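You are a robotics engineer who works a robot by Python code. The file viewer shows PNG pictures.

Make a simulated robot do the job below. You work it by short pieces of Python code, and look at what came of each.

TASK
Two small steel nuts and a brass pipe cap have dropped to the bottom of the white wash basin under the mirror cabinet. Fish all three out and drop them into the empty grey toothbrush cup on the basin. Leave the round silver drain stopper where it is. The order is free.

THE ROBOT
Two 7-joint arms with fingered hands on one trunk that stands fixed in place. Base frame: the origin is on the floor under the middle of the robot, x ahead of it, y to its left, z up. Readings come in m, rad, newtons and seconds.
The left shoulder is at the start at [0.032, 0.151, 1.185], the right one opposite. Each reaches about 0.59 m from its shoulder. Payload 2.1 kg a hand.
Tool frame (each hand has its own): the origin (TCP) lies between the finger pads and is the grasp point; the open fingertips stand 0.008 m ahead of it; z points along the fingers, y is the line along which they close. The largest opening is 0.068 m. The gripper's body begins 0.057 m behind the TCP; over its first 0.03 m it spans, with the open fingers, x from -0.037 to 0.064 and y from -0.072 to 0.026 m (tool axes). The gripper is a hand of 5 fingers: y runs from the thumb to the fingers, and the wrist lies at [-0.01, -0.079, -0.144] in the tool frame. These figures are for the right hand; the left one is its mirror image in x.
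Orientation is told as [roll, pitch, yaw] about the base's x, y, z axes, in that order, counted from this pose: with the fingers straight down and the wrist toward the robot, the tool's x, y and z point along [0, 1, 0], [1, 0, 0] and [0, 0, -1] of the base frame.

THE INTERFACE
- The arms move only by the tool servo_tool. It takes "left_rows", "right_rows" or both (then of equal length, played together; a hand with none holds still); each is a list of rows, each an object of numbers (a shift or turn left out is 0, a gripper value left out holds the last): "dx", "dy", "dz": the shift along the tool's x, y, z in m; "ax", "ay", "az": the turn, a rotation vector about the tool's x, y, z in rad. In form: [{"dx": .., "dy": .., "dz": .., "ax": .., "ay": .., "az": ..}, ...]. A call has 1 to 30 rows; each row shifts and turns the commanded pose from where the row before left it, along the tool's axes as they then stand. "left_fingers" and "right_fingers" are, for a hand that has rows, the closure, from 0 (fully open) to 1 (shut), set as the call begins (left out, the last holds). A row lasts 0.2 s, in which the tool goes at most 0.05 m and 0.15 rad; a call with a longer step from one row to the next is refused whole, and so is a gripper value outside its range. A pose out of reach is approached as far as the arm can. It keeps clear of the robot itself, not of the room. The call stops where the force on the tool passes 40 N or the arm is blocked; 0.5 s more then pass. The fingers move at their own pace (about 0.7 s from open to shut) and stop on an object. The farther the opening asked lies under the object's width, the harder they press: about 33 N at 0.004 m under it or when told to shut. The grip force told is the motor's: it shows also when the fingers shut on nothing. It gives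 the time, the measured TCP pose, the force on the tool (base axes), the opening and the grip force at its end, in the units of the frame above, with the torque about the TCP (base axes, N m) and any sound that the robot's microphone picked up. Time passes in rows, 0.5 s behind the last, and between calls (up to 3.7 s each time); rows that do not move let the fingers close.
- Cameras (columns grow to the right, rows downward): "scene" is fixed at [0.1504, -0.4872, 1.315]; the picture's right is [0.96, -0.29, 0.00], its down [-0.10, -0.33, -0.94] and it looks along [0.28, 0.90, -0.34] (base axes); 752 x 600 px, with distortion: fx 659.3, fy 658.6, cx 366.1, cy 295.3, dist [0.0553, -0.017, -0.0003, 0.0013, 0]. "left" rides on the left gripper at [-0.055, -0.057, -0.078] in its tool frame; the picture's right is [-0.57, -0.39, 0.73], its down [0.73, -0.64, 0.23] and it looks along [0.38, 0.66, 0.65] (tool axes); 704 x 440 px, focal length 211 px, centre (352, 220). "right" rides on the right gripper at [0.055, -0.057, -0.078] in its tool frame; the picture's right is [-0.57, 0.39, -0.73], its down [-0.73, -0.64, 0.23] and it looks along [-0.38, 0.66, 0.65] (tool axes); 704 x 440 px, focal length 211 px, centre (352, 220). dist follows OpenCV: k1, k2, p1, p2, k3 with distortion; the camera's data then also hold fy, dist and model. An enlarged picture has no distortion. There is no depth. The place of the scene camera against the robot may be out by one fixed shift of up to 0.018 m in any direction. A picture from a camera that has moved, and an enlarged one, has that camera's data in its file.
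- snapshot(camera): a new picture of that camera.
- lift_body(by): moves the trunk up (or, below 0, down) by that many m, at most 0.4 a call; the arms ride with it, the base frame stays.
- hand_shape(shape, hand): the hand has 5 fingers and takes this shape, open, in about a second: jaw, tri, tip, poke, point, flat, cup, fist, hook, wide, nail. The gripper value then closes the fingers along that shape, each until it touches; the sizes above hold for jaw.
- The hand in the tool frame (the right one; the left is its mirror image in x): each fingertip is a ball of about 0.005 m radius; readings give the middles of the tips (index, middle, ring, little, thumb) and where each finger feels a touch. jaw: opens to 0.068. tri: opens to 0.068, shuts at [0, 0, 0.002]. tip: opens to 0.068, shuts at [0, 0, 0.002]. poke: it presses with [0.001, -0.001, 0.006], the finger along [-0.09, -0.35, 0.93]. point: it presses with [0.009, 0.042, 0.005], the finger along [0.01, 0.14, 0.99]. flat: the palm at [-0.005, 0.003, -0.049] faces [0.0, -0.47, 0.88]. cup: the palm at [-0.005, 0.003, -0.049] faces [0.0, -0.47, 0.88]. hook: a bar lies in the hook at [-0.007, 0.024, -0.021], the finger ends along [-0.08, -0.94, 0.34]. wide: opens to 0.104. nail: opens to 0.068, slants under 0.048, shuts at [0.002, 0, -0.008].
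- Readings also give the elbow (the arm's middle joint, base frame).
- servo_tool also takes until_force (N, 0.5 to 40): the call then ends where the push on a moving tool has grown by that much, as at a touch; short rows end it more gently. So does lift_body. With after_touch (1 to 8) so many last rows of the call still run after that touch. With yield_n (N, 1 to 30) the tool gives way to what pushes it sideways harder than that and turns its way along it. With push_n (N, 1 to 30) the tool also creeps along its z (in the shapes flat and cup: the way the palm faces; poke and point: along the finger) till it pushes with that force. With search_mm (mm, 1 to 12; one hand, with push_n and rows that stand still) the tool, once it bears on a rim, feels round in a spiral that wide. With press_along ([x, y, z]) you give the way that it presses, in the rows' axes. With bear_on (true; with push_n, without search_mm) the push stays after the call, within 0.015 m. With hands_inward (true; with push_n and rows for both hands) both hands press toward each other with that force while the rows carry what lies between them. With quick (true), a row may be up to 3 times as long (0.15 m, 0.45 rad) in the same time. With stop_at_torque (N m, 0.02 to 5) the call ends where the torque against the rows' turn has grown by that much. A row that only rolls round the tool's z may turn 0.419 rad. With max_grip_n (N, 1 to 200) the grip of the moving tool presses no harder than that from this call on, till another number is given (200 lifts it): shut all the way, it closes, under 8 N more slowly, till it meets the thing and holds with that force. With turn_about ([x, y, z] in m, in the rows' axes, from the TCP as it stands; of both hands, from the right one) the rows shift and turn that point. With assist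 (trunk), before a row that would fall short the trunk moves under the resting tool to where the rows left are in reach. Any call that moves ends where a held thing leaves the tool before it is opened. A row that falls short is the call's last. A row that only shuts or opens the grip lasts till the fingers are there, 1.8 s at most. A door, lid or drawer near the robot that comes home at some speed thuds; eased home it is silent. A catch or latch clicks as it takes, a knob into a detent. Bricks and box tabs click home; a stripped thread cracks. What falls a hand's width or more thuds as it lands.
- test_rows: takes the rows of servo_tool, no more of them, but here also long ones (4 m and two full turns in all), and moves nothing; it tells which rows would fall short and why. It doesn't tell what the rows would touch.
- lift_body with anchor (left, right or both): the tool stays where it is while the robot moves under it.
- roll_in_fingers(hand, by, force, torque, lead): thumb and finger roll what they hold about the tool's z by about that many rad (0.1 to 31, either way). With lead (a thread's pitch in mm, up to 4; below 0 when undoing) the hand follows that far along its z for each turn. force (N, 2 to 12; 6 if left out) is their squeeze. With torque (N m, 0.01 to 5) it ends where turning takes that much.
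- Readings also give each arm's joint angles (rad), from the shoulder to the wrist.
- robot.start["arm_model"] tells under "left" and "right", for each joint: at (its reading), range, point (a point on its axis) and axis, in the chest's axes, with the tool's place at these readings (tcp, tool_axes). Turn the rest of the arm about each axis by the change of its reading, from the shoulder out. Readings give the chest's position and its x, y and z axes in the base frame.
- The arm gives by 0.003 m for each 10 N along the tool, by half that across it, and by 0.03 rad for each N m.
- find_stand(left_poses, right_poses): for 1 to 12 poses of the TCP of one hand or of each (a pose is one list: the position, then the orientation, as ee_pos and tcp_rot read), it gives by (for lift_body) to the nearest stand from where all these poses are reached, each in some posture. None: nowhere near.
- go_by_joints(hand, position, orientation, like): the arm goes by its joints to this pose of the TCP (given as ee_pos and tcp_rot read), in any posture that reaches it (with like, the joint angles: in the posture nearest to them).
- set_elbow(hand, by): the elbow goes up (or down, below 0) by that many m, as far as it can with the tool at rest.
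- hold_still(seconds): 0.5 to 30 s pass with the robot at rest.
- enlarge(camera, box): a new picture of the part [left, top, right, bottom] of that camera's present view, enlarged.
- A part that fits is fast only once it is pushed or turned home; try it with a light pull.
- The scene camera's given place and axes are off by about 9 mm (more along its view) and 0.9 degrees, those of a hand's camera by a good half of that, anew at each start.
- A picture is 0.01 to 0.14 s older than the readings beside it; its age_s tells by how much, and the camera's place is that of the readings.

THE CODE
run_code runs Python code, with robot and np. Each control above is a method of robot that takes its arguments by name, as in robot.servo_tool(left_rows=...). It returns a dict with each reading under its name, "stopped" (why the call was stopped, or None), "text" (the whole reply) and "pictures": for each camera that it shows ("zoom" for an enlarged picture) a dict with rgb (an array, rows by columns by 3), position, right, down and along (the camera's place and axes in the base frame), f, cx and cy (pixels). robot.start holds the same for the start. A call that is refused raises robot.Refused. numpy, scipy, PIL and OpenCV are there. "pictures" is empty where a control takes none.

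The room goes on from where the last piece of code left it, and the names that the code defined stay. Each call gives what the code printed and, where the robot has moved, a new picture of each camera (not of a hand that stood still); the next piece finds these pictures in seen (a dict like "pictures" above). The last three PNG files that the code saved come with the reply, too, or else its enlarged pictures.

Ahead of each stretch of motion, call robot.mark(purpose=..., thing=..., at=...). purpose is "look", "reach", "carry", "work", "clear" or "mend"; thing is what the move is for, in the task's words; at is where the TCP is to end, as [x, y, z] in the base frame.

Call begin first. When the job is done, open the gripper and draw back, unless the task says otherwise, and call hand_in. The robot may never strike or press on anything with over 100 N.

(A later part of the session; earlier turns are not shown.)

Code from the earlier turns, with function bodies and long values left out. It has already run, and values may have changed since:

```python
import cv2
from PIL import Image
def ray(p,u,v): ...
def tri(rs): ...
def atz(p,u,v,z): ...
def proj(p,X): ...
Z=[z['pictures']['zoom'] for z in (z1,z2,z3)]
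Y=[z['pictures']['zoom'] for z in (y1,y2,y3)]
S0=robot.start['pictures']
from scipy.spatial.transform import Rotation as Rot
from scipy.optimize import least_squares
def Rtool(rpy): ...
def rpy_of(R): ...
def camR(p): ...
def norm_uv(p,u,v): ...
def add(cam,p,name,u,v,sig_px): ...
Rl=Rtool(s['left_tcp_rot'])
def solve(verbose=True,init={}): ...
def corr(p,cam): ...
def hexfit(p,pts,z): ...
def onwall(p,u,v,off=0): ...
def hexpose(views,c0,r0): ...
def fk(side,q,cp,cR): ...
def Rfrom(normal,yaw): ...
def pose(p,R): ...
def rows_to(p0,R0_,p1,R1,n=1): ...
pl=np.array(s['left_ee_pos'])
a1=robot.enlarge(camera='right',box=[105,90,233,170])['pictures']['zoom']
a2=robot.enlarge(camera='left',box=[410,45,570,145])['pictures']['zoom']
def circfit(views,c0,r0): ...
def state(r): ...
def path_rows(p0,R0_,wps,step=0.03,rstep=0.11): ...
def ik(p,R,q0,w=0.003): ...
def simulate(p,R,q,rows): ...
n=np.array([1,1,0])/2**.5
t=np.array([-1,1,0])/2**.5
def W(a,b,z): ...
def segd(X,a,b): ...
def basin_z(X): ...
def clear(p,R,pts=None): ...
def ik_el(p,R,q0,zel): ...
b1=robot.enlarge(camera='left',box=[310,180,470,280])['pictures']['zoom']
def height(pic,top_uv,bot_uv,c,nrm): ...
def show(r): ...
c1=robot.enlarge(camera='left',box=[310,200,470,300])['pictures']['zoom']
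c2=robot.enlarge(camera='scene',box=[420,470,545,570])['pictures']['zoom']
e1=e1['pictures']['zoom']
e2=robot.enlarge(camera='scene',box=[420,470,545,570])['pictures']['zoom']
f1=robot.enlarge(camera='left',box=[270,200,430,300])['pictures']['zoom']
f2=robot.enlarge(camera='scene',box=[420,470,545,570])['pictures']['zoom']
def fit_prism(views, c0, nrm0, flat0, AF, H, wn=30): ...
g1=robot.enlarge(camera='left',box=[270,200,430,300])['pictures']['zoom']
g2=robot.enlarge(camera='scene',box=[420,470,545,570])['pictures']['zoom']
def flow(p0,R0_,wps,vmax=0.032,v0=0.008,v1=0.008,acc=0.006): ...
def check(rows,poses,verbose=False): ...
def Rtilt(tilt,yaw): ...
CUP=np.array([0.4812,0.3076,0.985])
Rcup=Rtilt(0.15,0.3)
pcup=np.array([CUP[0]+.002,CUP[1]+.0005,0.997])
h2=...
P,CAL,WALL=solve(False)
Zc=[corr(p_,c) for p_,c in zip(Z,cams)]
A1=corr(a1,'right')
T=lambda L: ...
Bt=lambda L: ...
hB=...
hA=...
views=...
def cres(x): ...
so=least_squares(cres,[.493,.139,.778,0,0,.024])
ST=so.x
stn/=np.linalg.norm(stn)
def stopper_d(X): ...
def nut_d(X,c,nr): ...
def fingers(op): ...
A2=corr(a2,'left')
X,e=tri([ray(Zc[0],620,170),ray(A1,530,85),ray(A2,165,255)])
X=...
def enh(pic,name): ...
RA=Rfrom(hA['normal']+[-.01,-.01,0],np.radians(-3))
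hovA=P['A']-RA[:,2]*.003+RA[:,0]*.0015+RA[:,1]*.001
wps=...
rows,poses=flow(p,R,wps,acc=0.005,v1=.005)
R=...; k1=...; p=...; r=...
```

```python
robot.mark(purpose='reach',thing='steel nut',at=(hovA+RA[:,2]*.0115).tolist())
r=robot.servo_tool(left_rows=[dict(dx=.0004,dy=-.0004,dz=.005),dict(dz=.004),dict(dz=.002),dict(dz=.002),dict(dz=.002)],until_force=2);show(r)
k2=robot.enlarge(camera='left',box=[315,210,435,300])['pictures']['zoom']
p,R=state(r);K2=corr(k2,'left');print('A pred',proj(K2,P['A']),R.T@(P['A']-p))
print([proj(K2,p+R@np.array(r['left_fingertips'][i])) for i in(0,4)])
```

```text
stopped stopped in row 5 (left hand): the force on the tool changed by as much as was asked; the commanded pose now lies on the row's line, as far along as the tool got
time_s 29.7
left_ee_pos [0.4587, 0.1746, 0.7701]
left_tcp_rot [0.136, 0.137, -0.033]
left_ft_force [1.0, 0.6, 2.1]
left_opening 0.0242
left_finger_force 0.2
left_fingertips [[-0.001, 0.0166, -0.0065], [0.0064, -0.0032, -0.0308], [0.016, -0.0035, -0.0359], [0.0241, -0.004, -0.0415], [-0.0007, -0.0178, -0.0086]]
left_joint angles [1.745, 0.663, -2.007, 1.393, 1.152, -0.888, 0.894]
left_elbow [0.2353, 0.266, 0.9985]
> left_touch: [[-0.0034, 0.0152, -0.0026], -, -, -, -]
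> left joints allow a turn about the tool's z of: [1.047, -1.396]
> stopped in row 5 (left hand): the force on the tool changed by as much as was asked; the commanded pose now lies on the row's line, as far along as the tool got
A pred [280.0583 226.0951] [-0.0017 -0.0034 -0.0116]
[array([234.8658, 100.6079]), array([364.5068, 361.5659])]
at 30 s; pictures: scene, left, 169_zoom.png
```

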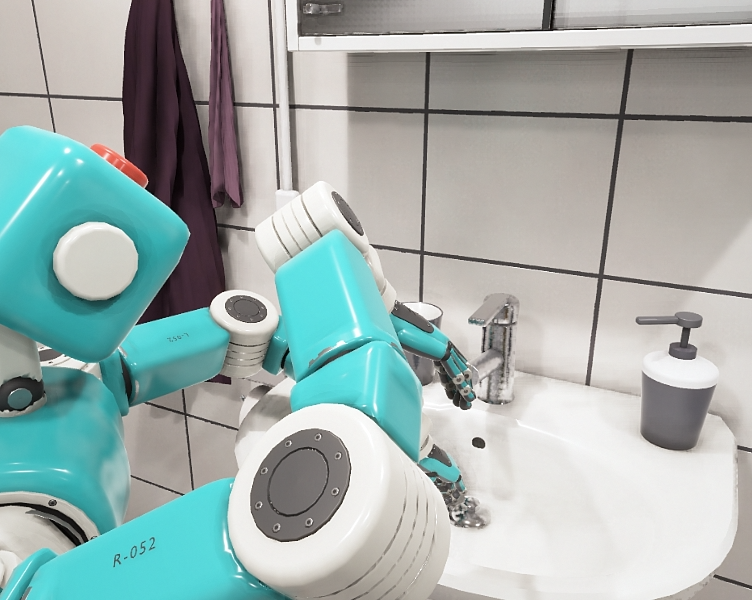

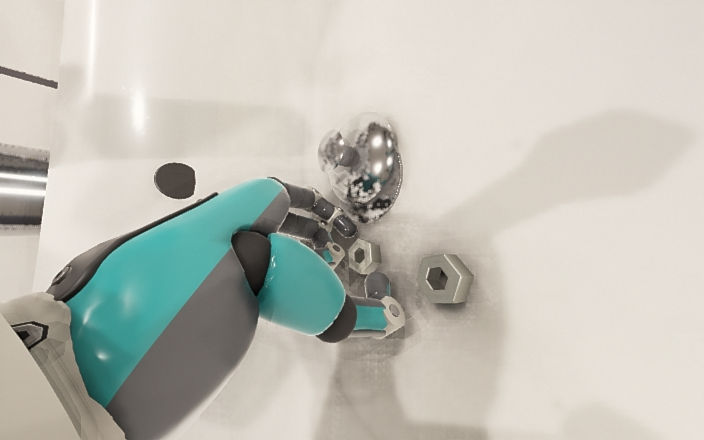

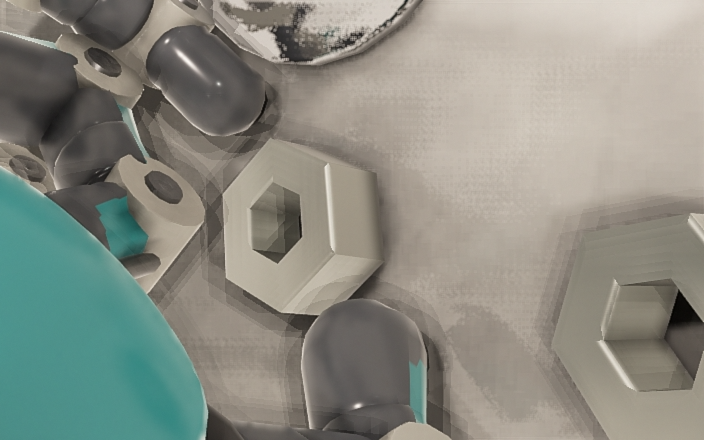

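```python
k3=robot.enlarge(camera='right',box=[105,80,201,140])['pictures']['zoom']
k4=robot.enlarge(camera='left',box=[400,235,496,325])['pictures']['zoom']
topk=[(272,138),(328,163),(332,253),(281,311),(226,280),(224,192)];botk=[(377,173),(385,258),(333,316)]
o,d=ray(K2,275,221)
for z in(-.008,-.009,-.010,-.011,-.012):
    ot=R.T@(o-p);dt=R.T@d;X=ot+dt*(z-ot[2])/dt[2]
    V=[]
    for uv in topk:
        dd=R.T@ray(K2,*uv)[1];V.append(ot+dd*(z-ot[2])/dd[2])
    V=np.array(V);print(z,X,'AF',np.linalg.norm(V-V.mean(0),axis=1).mean()*3**.5)
print(fit_prism([(K2,T(topk)+Bt(botk))],P['A'],hA['normal'],np.radians(-3),.0144,.0065))
print('B pred',proj(corr(k4,'left'),P['B']),'A in right',proj(corr(k3,'right'),P['A']))
```

```text
-0.008 [ 0.0009  0.0002 -0.008 ] AF 0.015100519780796573
-0.009 [ 0.0003 -0.0005 -0.009 ] AF 0.014895442857700695
-0.01 [-0.0004 -0.0013 -0.01  ] AF 0.014690365934604828
-0.011 [-0.0011 -0.0021 -0.011 ] AF 0.014485289011508947
-0.012 [-0.0017 -0.0028 -0.012 ] AF 0.014280212088413072
(array([0.4567, 0.1706, 0.7829]), array([ 0.1488, -0.1006,  0.9837]), np.float64(-0.05897220115127863), np.float64(1.4005385645351616))
B pred [312.4248 220.2214] A in right [258.594  211.3009]
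at 30 s; pictures: 171_zoom.png, 172_zoom.png
```

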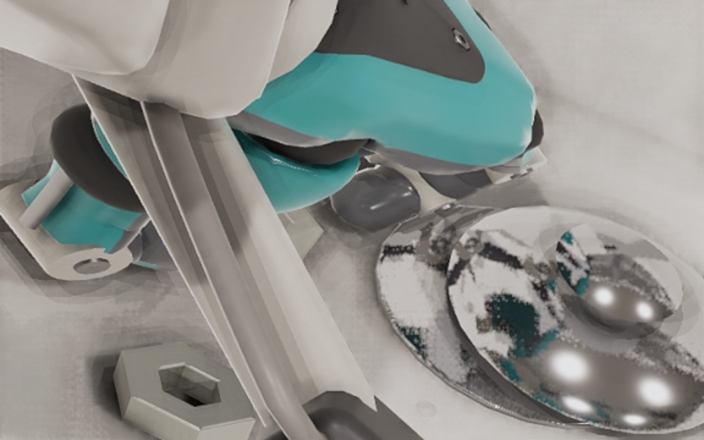

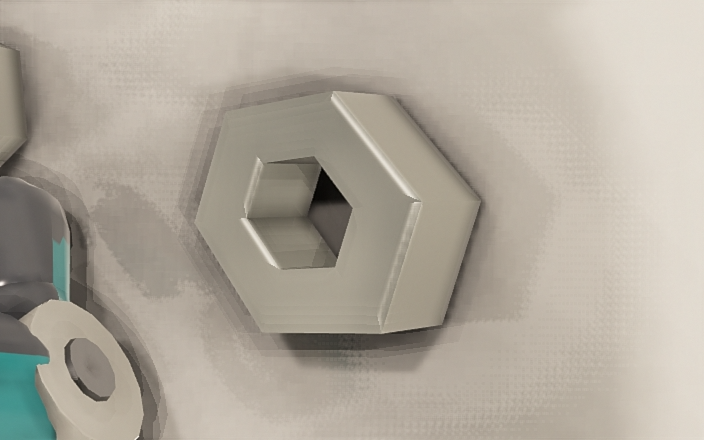

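```python
K3=corr(k3,'right');H2=corr(h2,'right')
for nm,a,b,pic in(('idx',(225,97),(362,202),K3),('nut',(275,221),(195,106),H2)):
    X,e=tri([ray(K2,*a),ray(pic,*b)]);print(nm,R.T@(X-p),e)
X,e=tri([ray(corr(k4,'left'),297,213),ray(K3,190,384)]);print('B',X,X-P['B'],R.T@(X-P['B']),e)
print(R.T@ray(K3,300,200)[1],R.T@ray(K2,275,221)[1])
print([proj(K3,p+R@np.array(r['left_fingertips'][i])) for i in(0,4)],proj(K3,P['B']))
```

```text
idx [-0.0024  0.0146 -0.0101] [0.0, 0.0]
nut [-0.003  -0.0047 -0.0139] [0.0003, 0.0003]
B [0.4261 0.1497 0.7825] [ 0.0014  0.0014 -0.0031] [0.0011 0.0018 0.003 ] [0.0005, 0.0005]
[0.2899 0.5187 0.8043] [0.4703 0.5379 0.6996]
[array([358.7422, 201.5048]), array([157.5372, 228.6856])] [188.9287 382.1554]
at 30 s; pictures: none, as the robot has not moved
```

```python
r=robot.servo_tool(left_rows=[dict(dx=.001)]+[dict()]*5,left_fingers=1.0,max_grip_n=5,push_n=3);show(r)
k5=robot.enlarge(camera='left',box=[315,210,435,300])['pictures']['zoom']
```

```text
stopped None
time_s 32.0
left_ee_pos [0.4586, 0.1757, 0.7721]
left_tcp_rot [0.136, 0.135, -0.033]
left_ft_force [1.1, 0.2, 2.9]
left_opening 0.011
left_finger_force 5.3
left_fingertips [[-0.002, 0.0081, -0.0071], [0.0062, -0.0016, -0.0372], [0.0157, -0.0038, -0.0421], [0.0238, -0.0049, -0.0447], [-0.0021, -0.0131, -0.0079]]
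left_joint angles [1.744, 0.668, -2.005, 1.4, 1.147, -0.888, 0.895]
left_elbow [0.2384, 0.2688, 0.9987]
> left_touch: [[-0.0013, 0.0058, -0.0047], -, -, -, [-0.0001, -0.009, -0.0053]]
> left joints allow a turn about the tool's z of: [1.047, -1.396]
at 32 s; pictures: scene, left, 174_zoom.png
```

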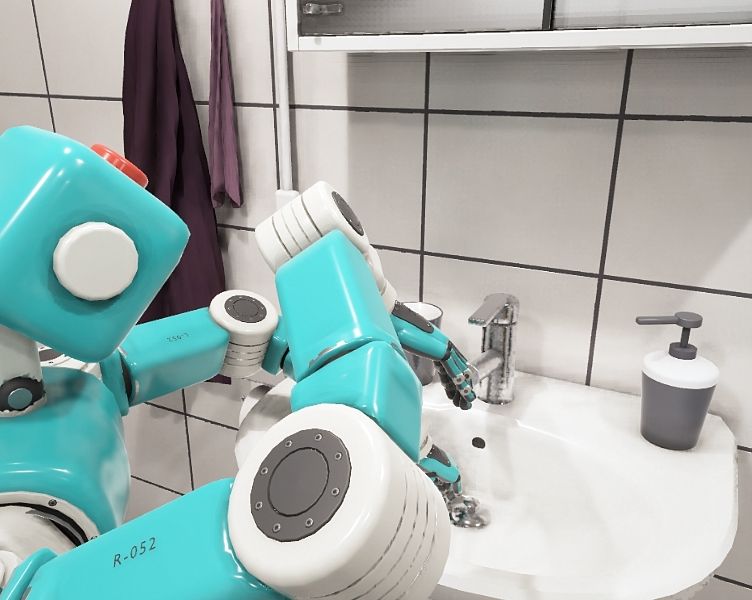

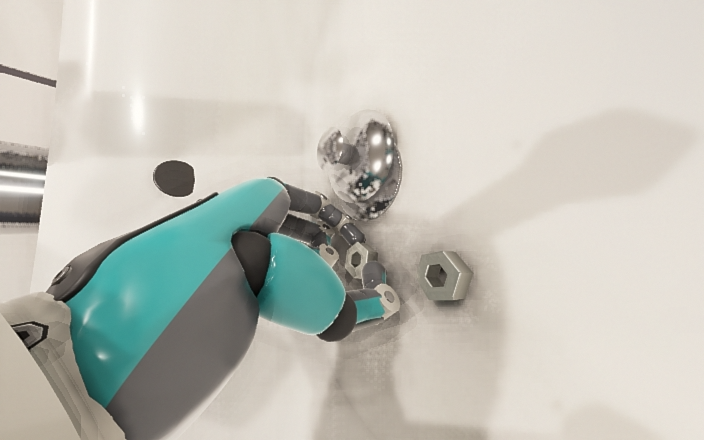

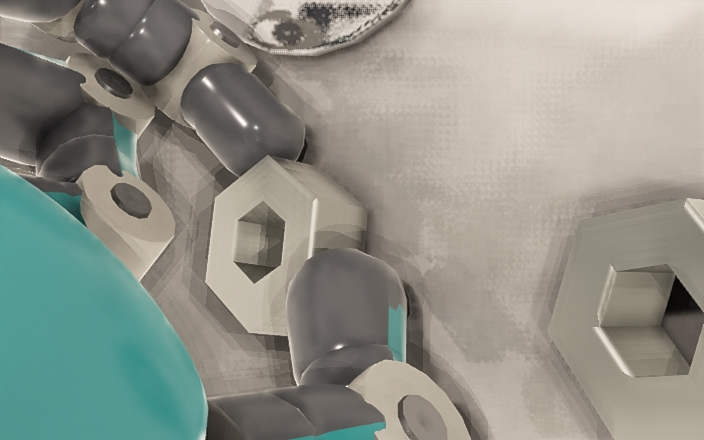

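```python
p,R=state(r);K5=corr(k5,'left')
k6=robot.enlarge(camera='right',box=[105,80,201,140])['pictures']['zoom']
k7=robot.enlarge(camera='left',box=[330,228,410,303])['pictures']['zoom']
top5=[(268,156),(317,199),(250,331),(206,283),(216,195)]
c5,n5,f5,e5=fit_prism([(K5,T(top5)+Bt([(367,207)]))],P['A'],hA['normal'],np.radians(-3),.0144,.0065,wn=3)
print(R.T@(c5-p),R.T@n5,np.degrees(f5),e5)
c5,n5,f5,e5=fit_prism([(K2,T(topk)+Bt(botk))],P['A'],hA['normal'],np.radians(-3),.0144,.0065,wn=3)
print('before',R.T@(c5-p),R.T@n5,np.degrees(f5),e5)
```

```text
[-0.0004 -0.0036 -0.0104] [ 0.0351  0.0176 -0.9992] -15.887202128229887 0.9887092614541312
before [-0.0037 -0.0032 -0.011 ] [ 0.0423  0.0186 -0.9989] -3.4123545065290926 1.3807086494208645
at 32 s; pictures: 176_zoom.png, 177_zoom.png
```

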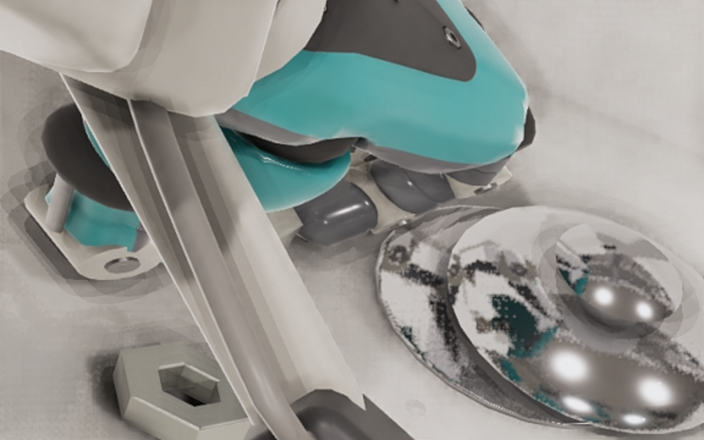

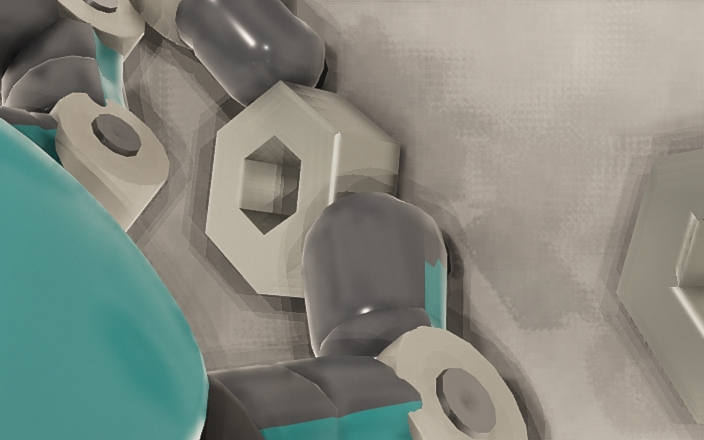

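```python
robot.mark(purpose='carry',thing='steel nut',at=pcup.tolist())
r=robot.servo_tool(left_rows=[dict(dz=-.008)]*2);show(r)
k8=robot.enlarge(camera='left',box=[330,228,410,303])['pictures']['zoom']
```

```text
stopped None
time_s 32.9
left_ee_pos [0.459, 0.1731, 0.7837]
left_tcp_rot [0.135, 0.136, -0.036]
left_ft_force [-0.1, 0.4, 0.3]
left_opening 0.0098
left_finger_force 5.2
left_fingertips [[-0.0023, 0.0087, -0.0072], [0.0062, -0.0016, -0.0372], [0.0157, -0.0038, -0.0421], [0.0238, -0.0049, -0.0447], [-0.002, -0.0126, -0.0078]]
left_joint angles [1.773, 0.67, -1.99, 1.408, 1.176, -0.923, 0.873]
left_elbow [0.2361, 0.2698, 1.0087]
> left_touch: [[0.0001, 0.0067, -0.0042], -, -, -, [0.0001, -0.0089, -0.0042]]
> left joints allow a turn about the tool's z of: [1.047, -1.396]
at 33 s; pictures: scene, left, 179_zoom.png
```

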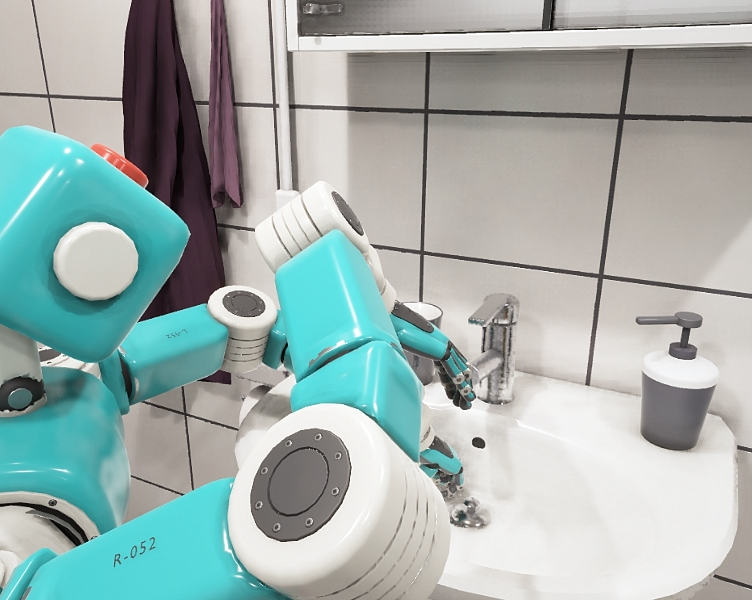

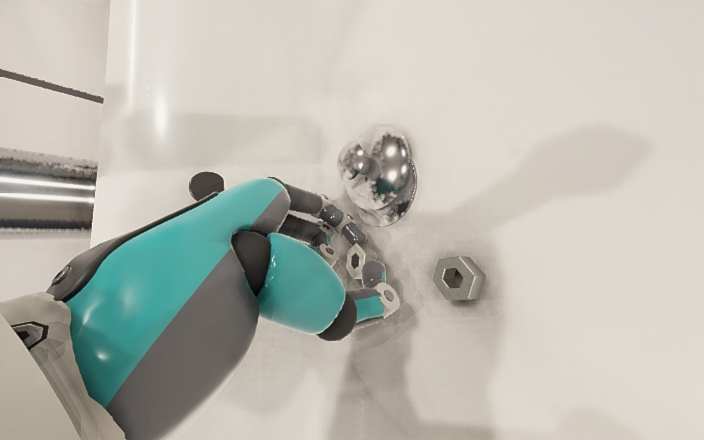

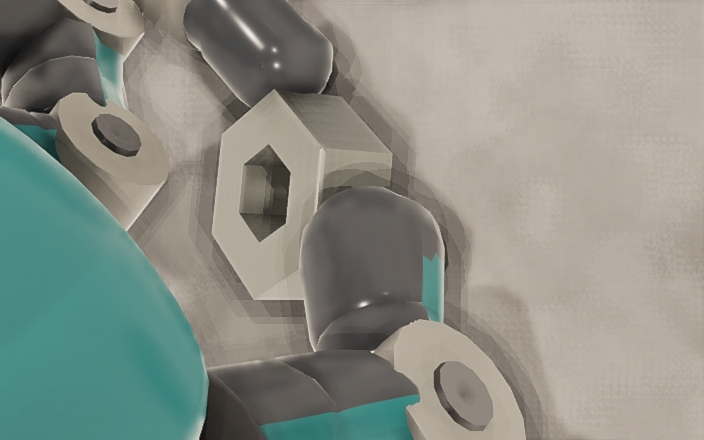

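```python
p,R=state(r)
pcup=np.array([CUP[0]+.002,CUP[1]+.0015,0.997])
wps=[([0.452,0.169,0.806],R),([0.436,0.168,0.826],Rfrom([.10,-.12,1],np.radians(-2))),([0.388,0.195,0.90],Rfrom([.02,-.04,1],.08)),([0.397,0.24,0.988],Rtilt(.08,.2)),([0.452,0.288,1.013],Rcup),(pcup,Rcup)]
rows,poses=flow(p,R,wps,acc=0.005,v0=.009,v1=.007)
if check(rows,poses):
    r=robot.servo_tool(left_rows=rows);show(r)
    k9=robot.enlarge(camera='left',box=[320,185,560,335])['pictures']['zoom']
```

```text
16 rows; max turn 0.063 {'spout': 0.026, 'aer': 0.034, 'lever': 0.064, 'tap': 0.057, 'cup': 0.017, 'basin': 0.016, 'wall': 0.041}
every row is in reach
stopped stopped in row 7 (left hand): the held thing left the tool; the commanded pose is now the measured one
time_s 34.7
left_ee_pos [0.4043, 0.1782, 0.8664]
left_tcp_rot [0.084, 0.055, 0.034]
left_ft_force [-0.6, -0.2, 0.4]
left_opening 0.0001
left_finger_force 2.6
left_fingertips [[-0.0029, 0.0021, -0.0075], [0.0065, -0.0026, -0.0318], [0.0163, -0.0058, -0.0367], [0.0239, -0.0049, -0.0413], [-0.0007, -0.0052, -0.0076]]
left_joint angles [2.047, 0.962, -1.953, 1.936, 1.145, -1.164, 1.093]
left_elbow [0.1905, 0.3156, 1.0438]
> left joints allow a turn about the tool's z of: [2.269, -2.443]
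> stopped in row 7 (left hand): the held thing left the tool; the commanded pose is now the measured one
at 35 s; pictures: scene, left, 183_zoom.png
```

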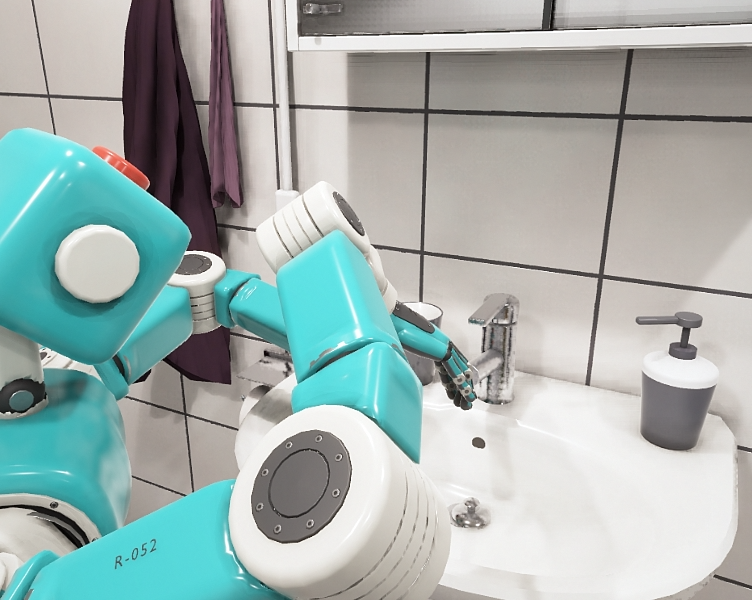

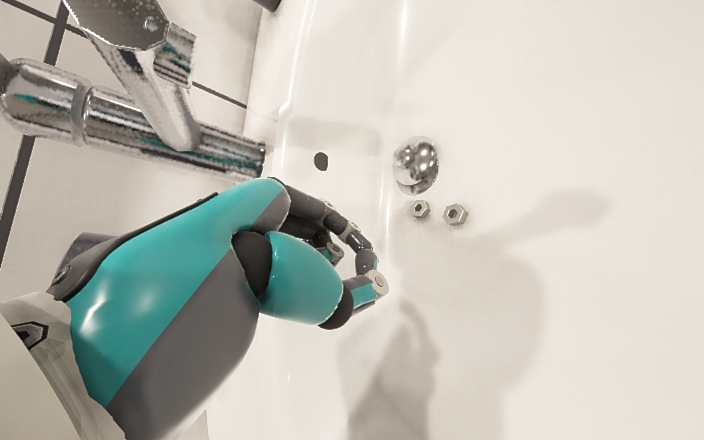

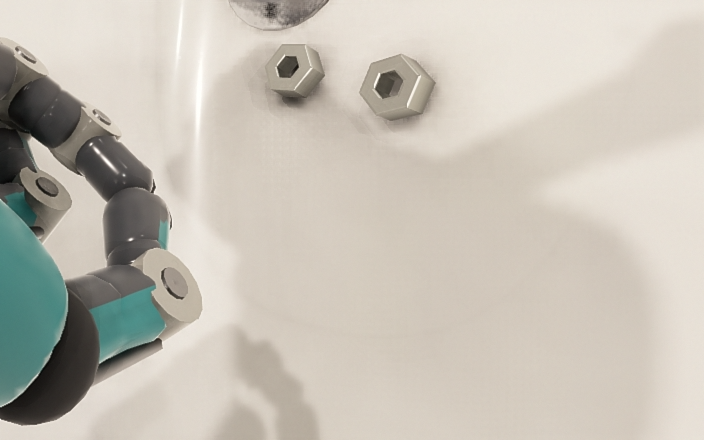

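```python
p,R=state(r);r5=r
m1=robot.enlarge(camera='left',box=[335,222,405,302])['pictures']['zoom']
m2=robot.enlarge(camera='left',box=[390,160,486,235])['pictures']['zoom']
m3=robot.snapshot(camera='right')['pictures']['right']
Image.fromarray(m3['rgb'][:260,:400]).resize((1200,780),Image.LANCZOS).save('c.png')
Image.fromarray(m1['rgb']).resize((1408,880),Image.LANCZOS).save('a.png');Image.fromarray(m2['rgb']).save('b.png')
p4,R4=np.array([0.4663,0.0832,0.7824]),Rtool([-0.026,0.064,-0.243])
for nm,a,b in(('thumb IP disc',(507,405),(193,410)),('idx DIP disc',(348,84),(405,428))):
    X,e=tri([ray(corr(e1,'left'),*a),ray(corr(e2,'scene'),*b)]);print(nm,R4.T@(X-p4),e)
```

```text
thumb IP disc [-0.0055 -0.0248 -0.0125] [0.0006, 0.0006]
idx DIP disc [-0.0079  0.0162 -0.0113] [0.0003, 0.0003]
at 35 s; pictures: c.png, a.png, b.png
```

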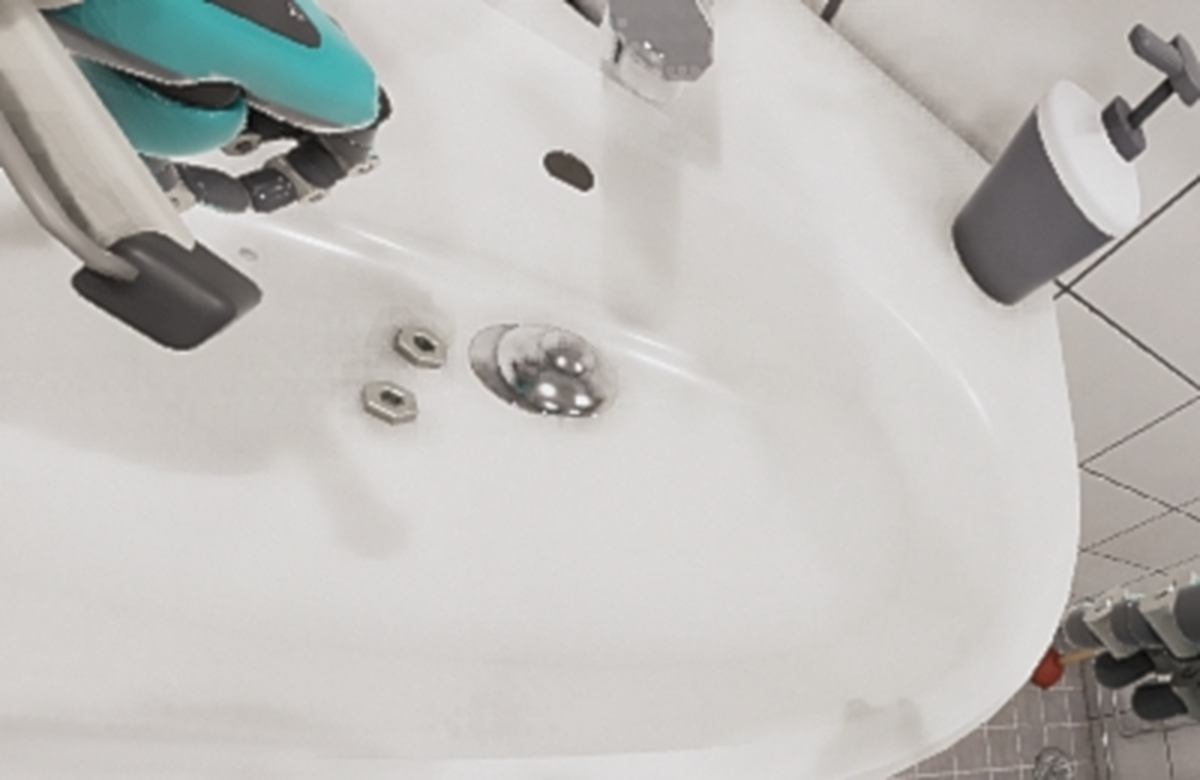

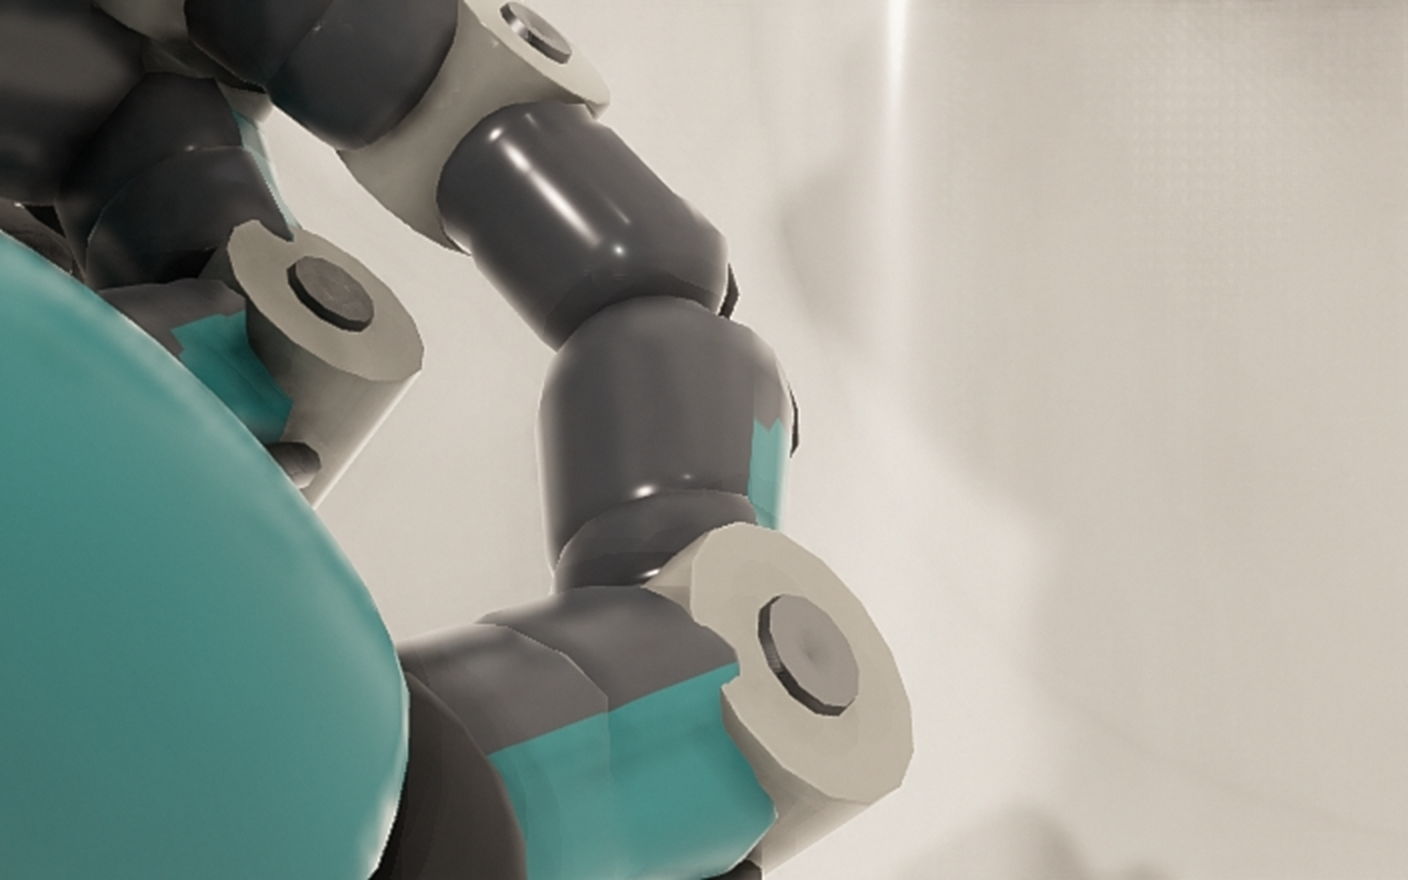

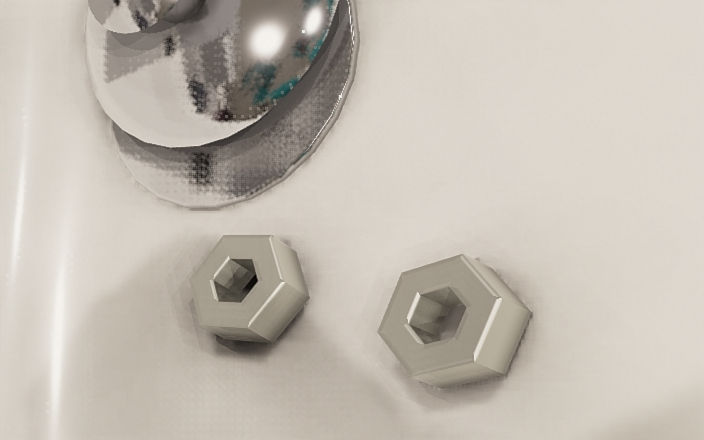

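```python
CAMT=np.array([-0.055,-0.057,-0.078])
cR_t=Rl.T@camR(S0['left'])
print(cR_t, Rl.T@(S0['left']['position']-pl))
log=[('b1',b1,[0.4276,0.0746,0.8617],[-0.049,0.02,-0.244]),('c1',c1,[0.4686,0.0857,0.8058],[-0.026,0.063,-0.242]),('e1',e1,[0.4663,0.0832,0.7824],[-0.026,0.064,-0.243]),('f1',f1,[0.4671,0.0854,0.7986],[-0.025,0.062,-0.243]),('g1',g1,[0.4681,0.097,0.7748],[-0.027,0.063,-0.278]),('k1',k1,[0.4596,0.1711,0.7824],[0.138,0.137,-0.033]),('k2',k2,[0.4587,0.1746,0.7701],[0.136,0.137,-0.033]),('k5',k5,[0.4586,0.1757,0.7721],[0.136,0.135,-0.033]),('k8',k8,[0.459,0.1731,0.7837],[0.135,0.136,-0.036]),('m1',m1,r['left_ee_pos'],r['left_tcp_rot'])]
for nm,pic,pp,ro in log:
    Rq=Rtool(ro);print(nm,Rq.T@(pic['position']-pp),Rot.from_matrix(cR_t.T@Rq.T@camR(pic)).as_rotvec(),pic['age_s'])
```

```text
[[-0.5672  0.7321  0.3772]
 [-0.3849 -0.6406  0.6644]
 [ 0.7281  0.2317  0.6452]] [-0.0545 -0.0563 -0.077 ]
b1 [-0.0549 -0.0578 -0.0783] [-0.0009 -0.0001  0.0008] 0.014
c1 [-0.0543 -0.0575 -0.0798] [-0.0009 -0.001   0.003 ] 0.026
e1 [-0.0553 -0.0576 -0.0782] [-0.0013  0.0001  0.0002] 0.041
f1 [-0.0551 -0.057  -0.0779] [-0.0016  0.0011  0.0014] 0.043
g1 [-0.0558 -0.0576 -0.0787] [-0.0012  0.0011  0.0009] 0.02
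k1 [-0.0534 -0.0572 -0.0781] [0.0017 0.0018 0.0013] 0.023
k2 [-0.0551 -0.0575 -0.0792] [-0.0002 -0.0021  0.0026] 0.019
k5 [-0.0554 -0.0571 -0.0769] [0.0005 0.0024 0.0027] 0.039
k8 [-0.0554 -0.0566 -0.0779] [-0.0036 -0.0001  0.0024] 0.031
m1 [-0.0558 -0.0566 -0.0772] [-0.0012  0.0013  0.0022] 0.03
at 35 s; pictures: none, as the robot has not moved
```

```python
u_,_,vt_=np.linalg.svd(np.array([[-0.57,-0.39,0.73],[0.73,-0.64,0.23],[0.38,0.66,0.65]]).T)
cRn=cR_t@Rot.from_rotvec([-0.0008,0.0005,0.0017]).as_matrix()
def toolpose(pic):
    Rq=camR(pic)@cRn.T;return np.array(pic['position'])-Rq@CAMT,Rq
def tool_ray(pic,u,v):
    pp,Rq=toolpose(pic);o,d=ray(corr(pic,'left'),u,v);return Rq.T@(o-pp),Rq.T@d
def tool_at(pic,u,v,z):
    o,d=tool_ray(pic,u,v);return o+d*(z-o[2])/d[2]
for nm,L,S_,pts in(('c',c1,c2,[((163,116),(426,301)),((309,396),(215,296))]),('f',f1,f2,[((331,104),(428,347)),((497,417),(200,340))]),('e',e1,e2,[((385,178),(346,428)),((438,298),(258,422))]),('g',g1,g2,[((355,128),(363,411)),((468,352),(205,402)),((393,172),(291,394)),((339,137),(339,385)),((410,291),(232,374))])):
    pp,Rq=toolpose(L)
    for a,b in pts:
        X,e=tri([ray(corr(L,'left'),*a),ray(corr(S_,'scene'),*b)]);print(nm,Rq.T@(X-pp),e,' at z=-.0075:',tool_at(L,*a,-.0075))
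print('k2 balls',tool_at(k2,226,95,-.0075),tool_at(k2,364,360,-.0075),'nut',[tool_at(k2,275,221,z) for z in(-.0085,-.0095,-.0105)])
print('k5 balls',tool_at(k5,264,133,-.0075),tool_at(k5,346,308,-.0075),'nut',[tool_at(k5,259,242,z) for z in(-.0085,-.0095,-.0105)])
print('k8 balls',tool_at(k8,282,62,-.0075),tool_at(k8,372,258,-.0075),'nut',[tool_at(k8,265,193,z) for z in(-.0085,-.0095,-.0105)])
for nm,pic in(('k1',k1),('k2',k2),('k5',k5)):
    pp,Rq=toolpose(pic);print(nm,pp,Rq.T@(P['A']-pp),Rq.T@(P['B']-pp))
Image.fromarray(g1['rgb']).resize((1408,880),Image.LANCZOS).save('a.png')
Image.fromarray(g2['rgb'][300:500,160:460]).resize((1200,800),Image.LANCZOS).save('b.png')
Image.fromarray(e2['rgb'][300:500,160:460]).resize((1200,800),Image.LANCZOS).save('c.png')
```

```text
c [-0.0007  0.0205 -0.0061] [0.0002, 0.0002]  at z=-.0075: [-0.0017  0.0189 -0.0075]
c [-0.0002 -0.0201 -0.0068] [0.0, 0.0]  at z=-.0075: [-0.0007 -0.0204 -0.0075]
f [-0.0011  0.0222 -0.0067] [0.0001, 0.0001]  at z=-.0075: [-0.0015  0.0214 -0.0075]
f [-0.0003 -0.0221 -0.0071] [0.0003, 0.0003]  at z=-.0075: [-0.0007 -0.0227 -0.0075]
e [-0.0029  0.0069 -0.0071] [0.0001, 0.0001]  at z=-.0075: [-0.003   0.0068 -0.0075]
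e [-0.0018 -0.0097 -0.0078] [0.0004, 0.0004]  at z=-.0075: [-0.0014 -0.0092 -0.0075]
g [-0.003   0.0152 -0.0078] [0.0, 0.0]  at z=-.0075: [-0.0029  0.0155 -0.0075]
g [-0.001  -0.0155 -0.0071] [0.0001, 0.0001]  at z=-.0075: [-0.0014 -0.0159 -0.0075]
g [-0.0097 -0.0011 -0.0163] [0.0, 0.0]  at z=-.0075: [-0.0044  0.0064 -0.0075]
g [-0.0052  0.0092 -0.0151] [0.0001, 0.0001]  at z=-.0075: [-0.0002  0.0166 -0.0075]
g [-0.0045 -0.0118 -0.0163] [0.0002, 0.0002]  at z=-.0075: [ 0.0013 -0.0061 -0.0075]
k2 balls [-0.002   0.0162 -0.0075] [-0.001  -0.0175 -0.0075] nut [array([-0.0004, -0.0009, -0.0085]), array([-0.0011, -0.0017, -0.0095]), array([-0.0017, -0.0024, -0.0105])]
k5 balls [-0.0037  0.0084 -0.0075] [-0.002  -0.0126 -0.0075] nut [array([ 0.0025, -0.0011, -0.0085]), array([ 0.0018, -0.0019, -0.0095]), array([ 0.001 , -0.0026, -0.0105])]
k8 balls [-0.0039  0.0073 -0.0075] [-0.0021 -0.0121 -0.0075] nut [array([ 0.0033, -0.0013, -0.0085]), array([ 0.0025, -0.0021, -0.0095]), array([ 0.0018, -0.0028, -0.0105])]
k1 [0.4596 0.1725 0.7826] [-0.0013 -0.0026  0.0011] [-0.0254 -0.0341 -0.0017]
k2 [0.4586 0.1745 0.7716] [-0.0017 -0.003  -0.0102] [-0.0257 -0.0346 -0.0131]
k5 [0.4583 0.1753 0.7708] [-0.0025 -0.0029 -0.0111] [-0.0265 -0.0344 -0.0139]
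at 35 s; pictures: a.png, b.png, c.png
```

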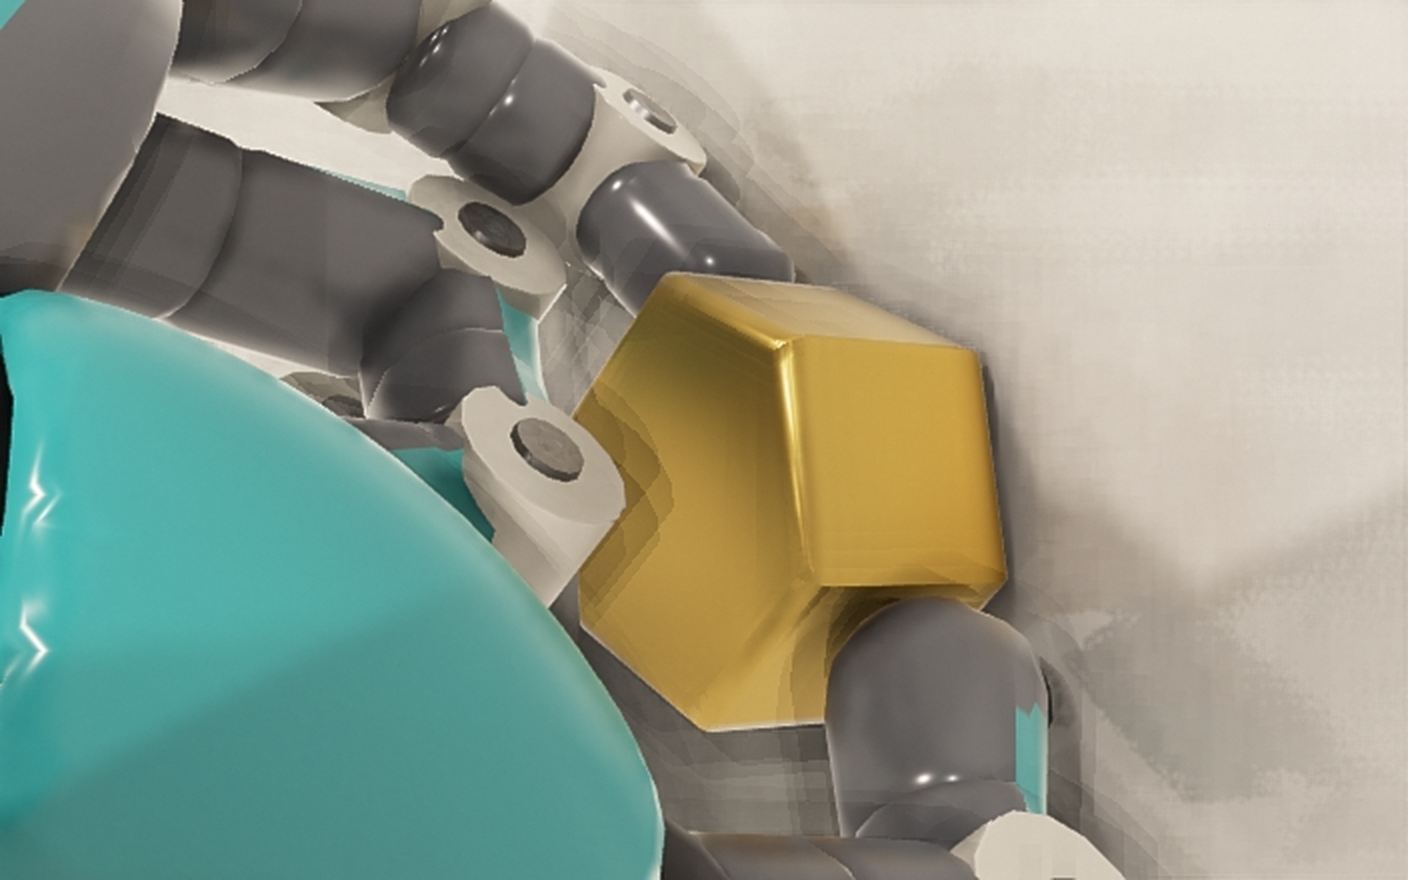

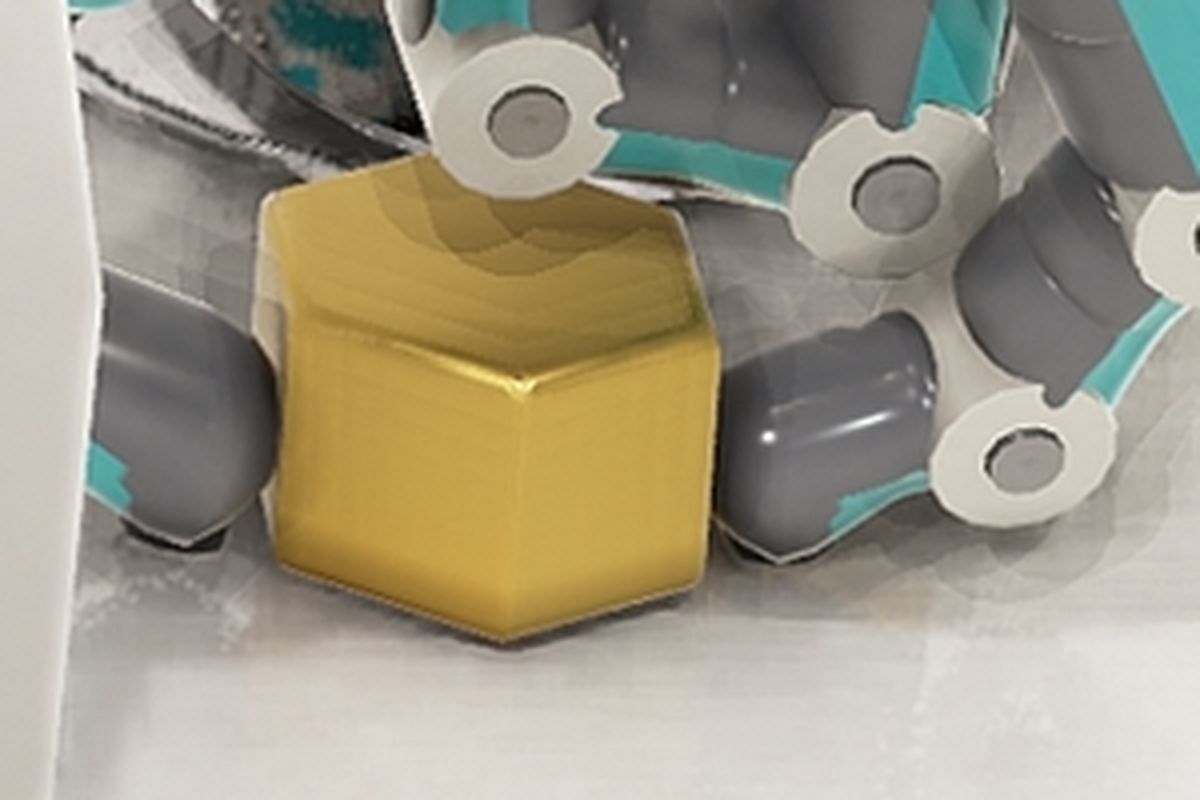

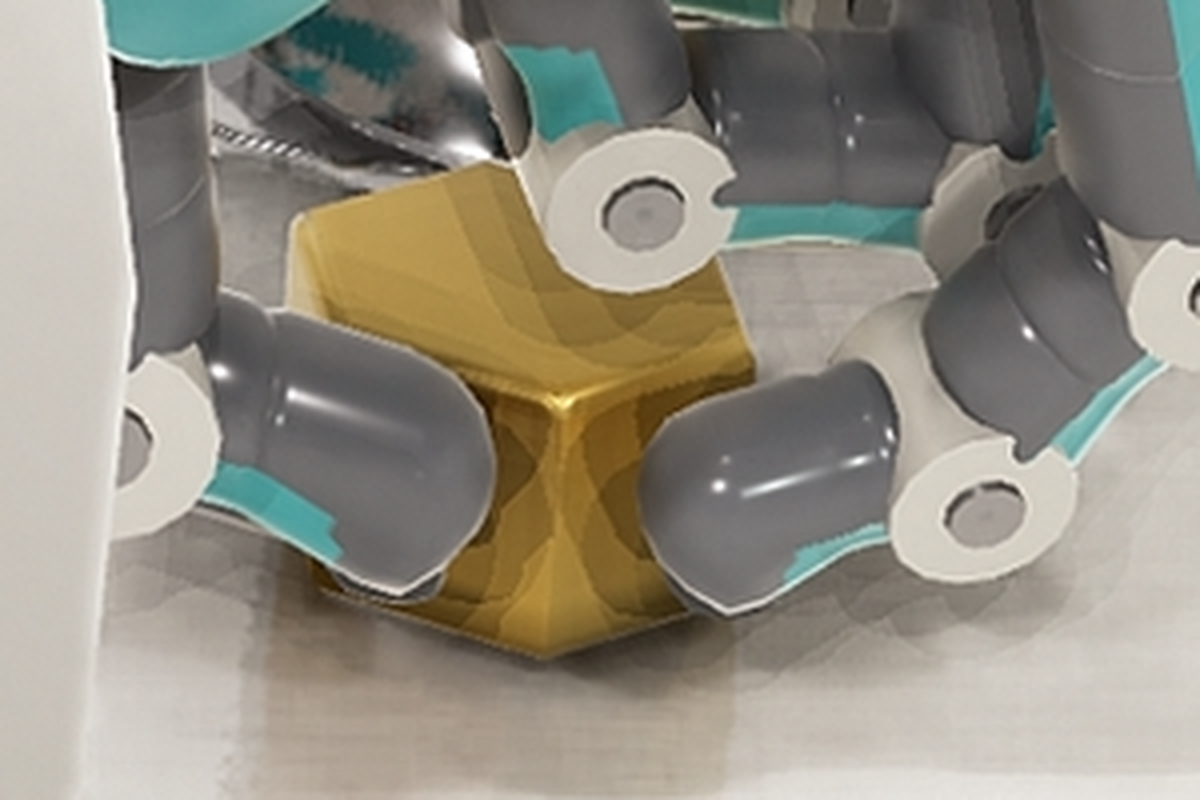

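```python
m4=robot.enlarge(camera='right',box=[105,90,233,170])['pictures']['zoom']
M2,M4=corr(m2,'left'),corr(m4,'right')
print(proj(M2,P['B']),proj(M2,P['A']),proj(M4,P['B']),proj(M4,P['A']))
Image.fromarray(m4['rgb'][40:300,60:380]).resize((1280,1040),Image.LANCZOS).save('a.png')
Image.fromarray(m2['rgb'][200:400,170:550]).resize((1140,600),Image.LANCZOS).save('b.png')
```

```text
[439.8206 311.8949] [193.9792 290.3543] [141.3063 231.8511] [193.6583 103.5958]
at 35 s; pictures: a.png, b.png
```

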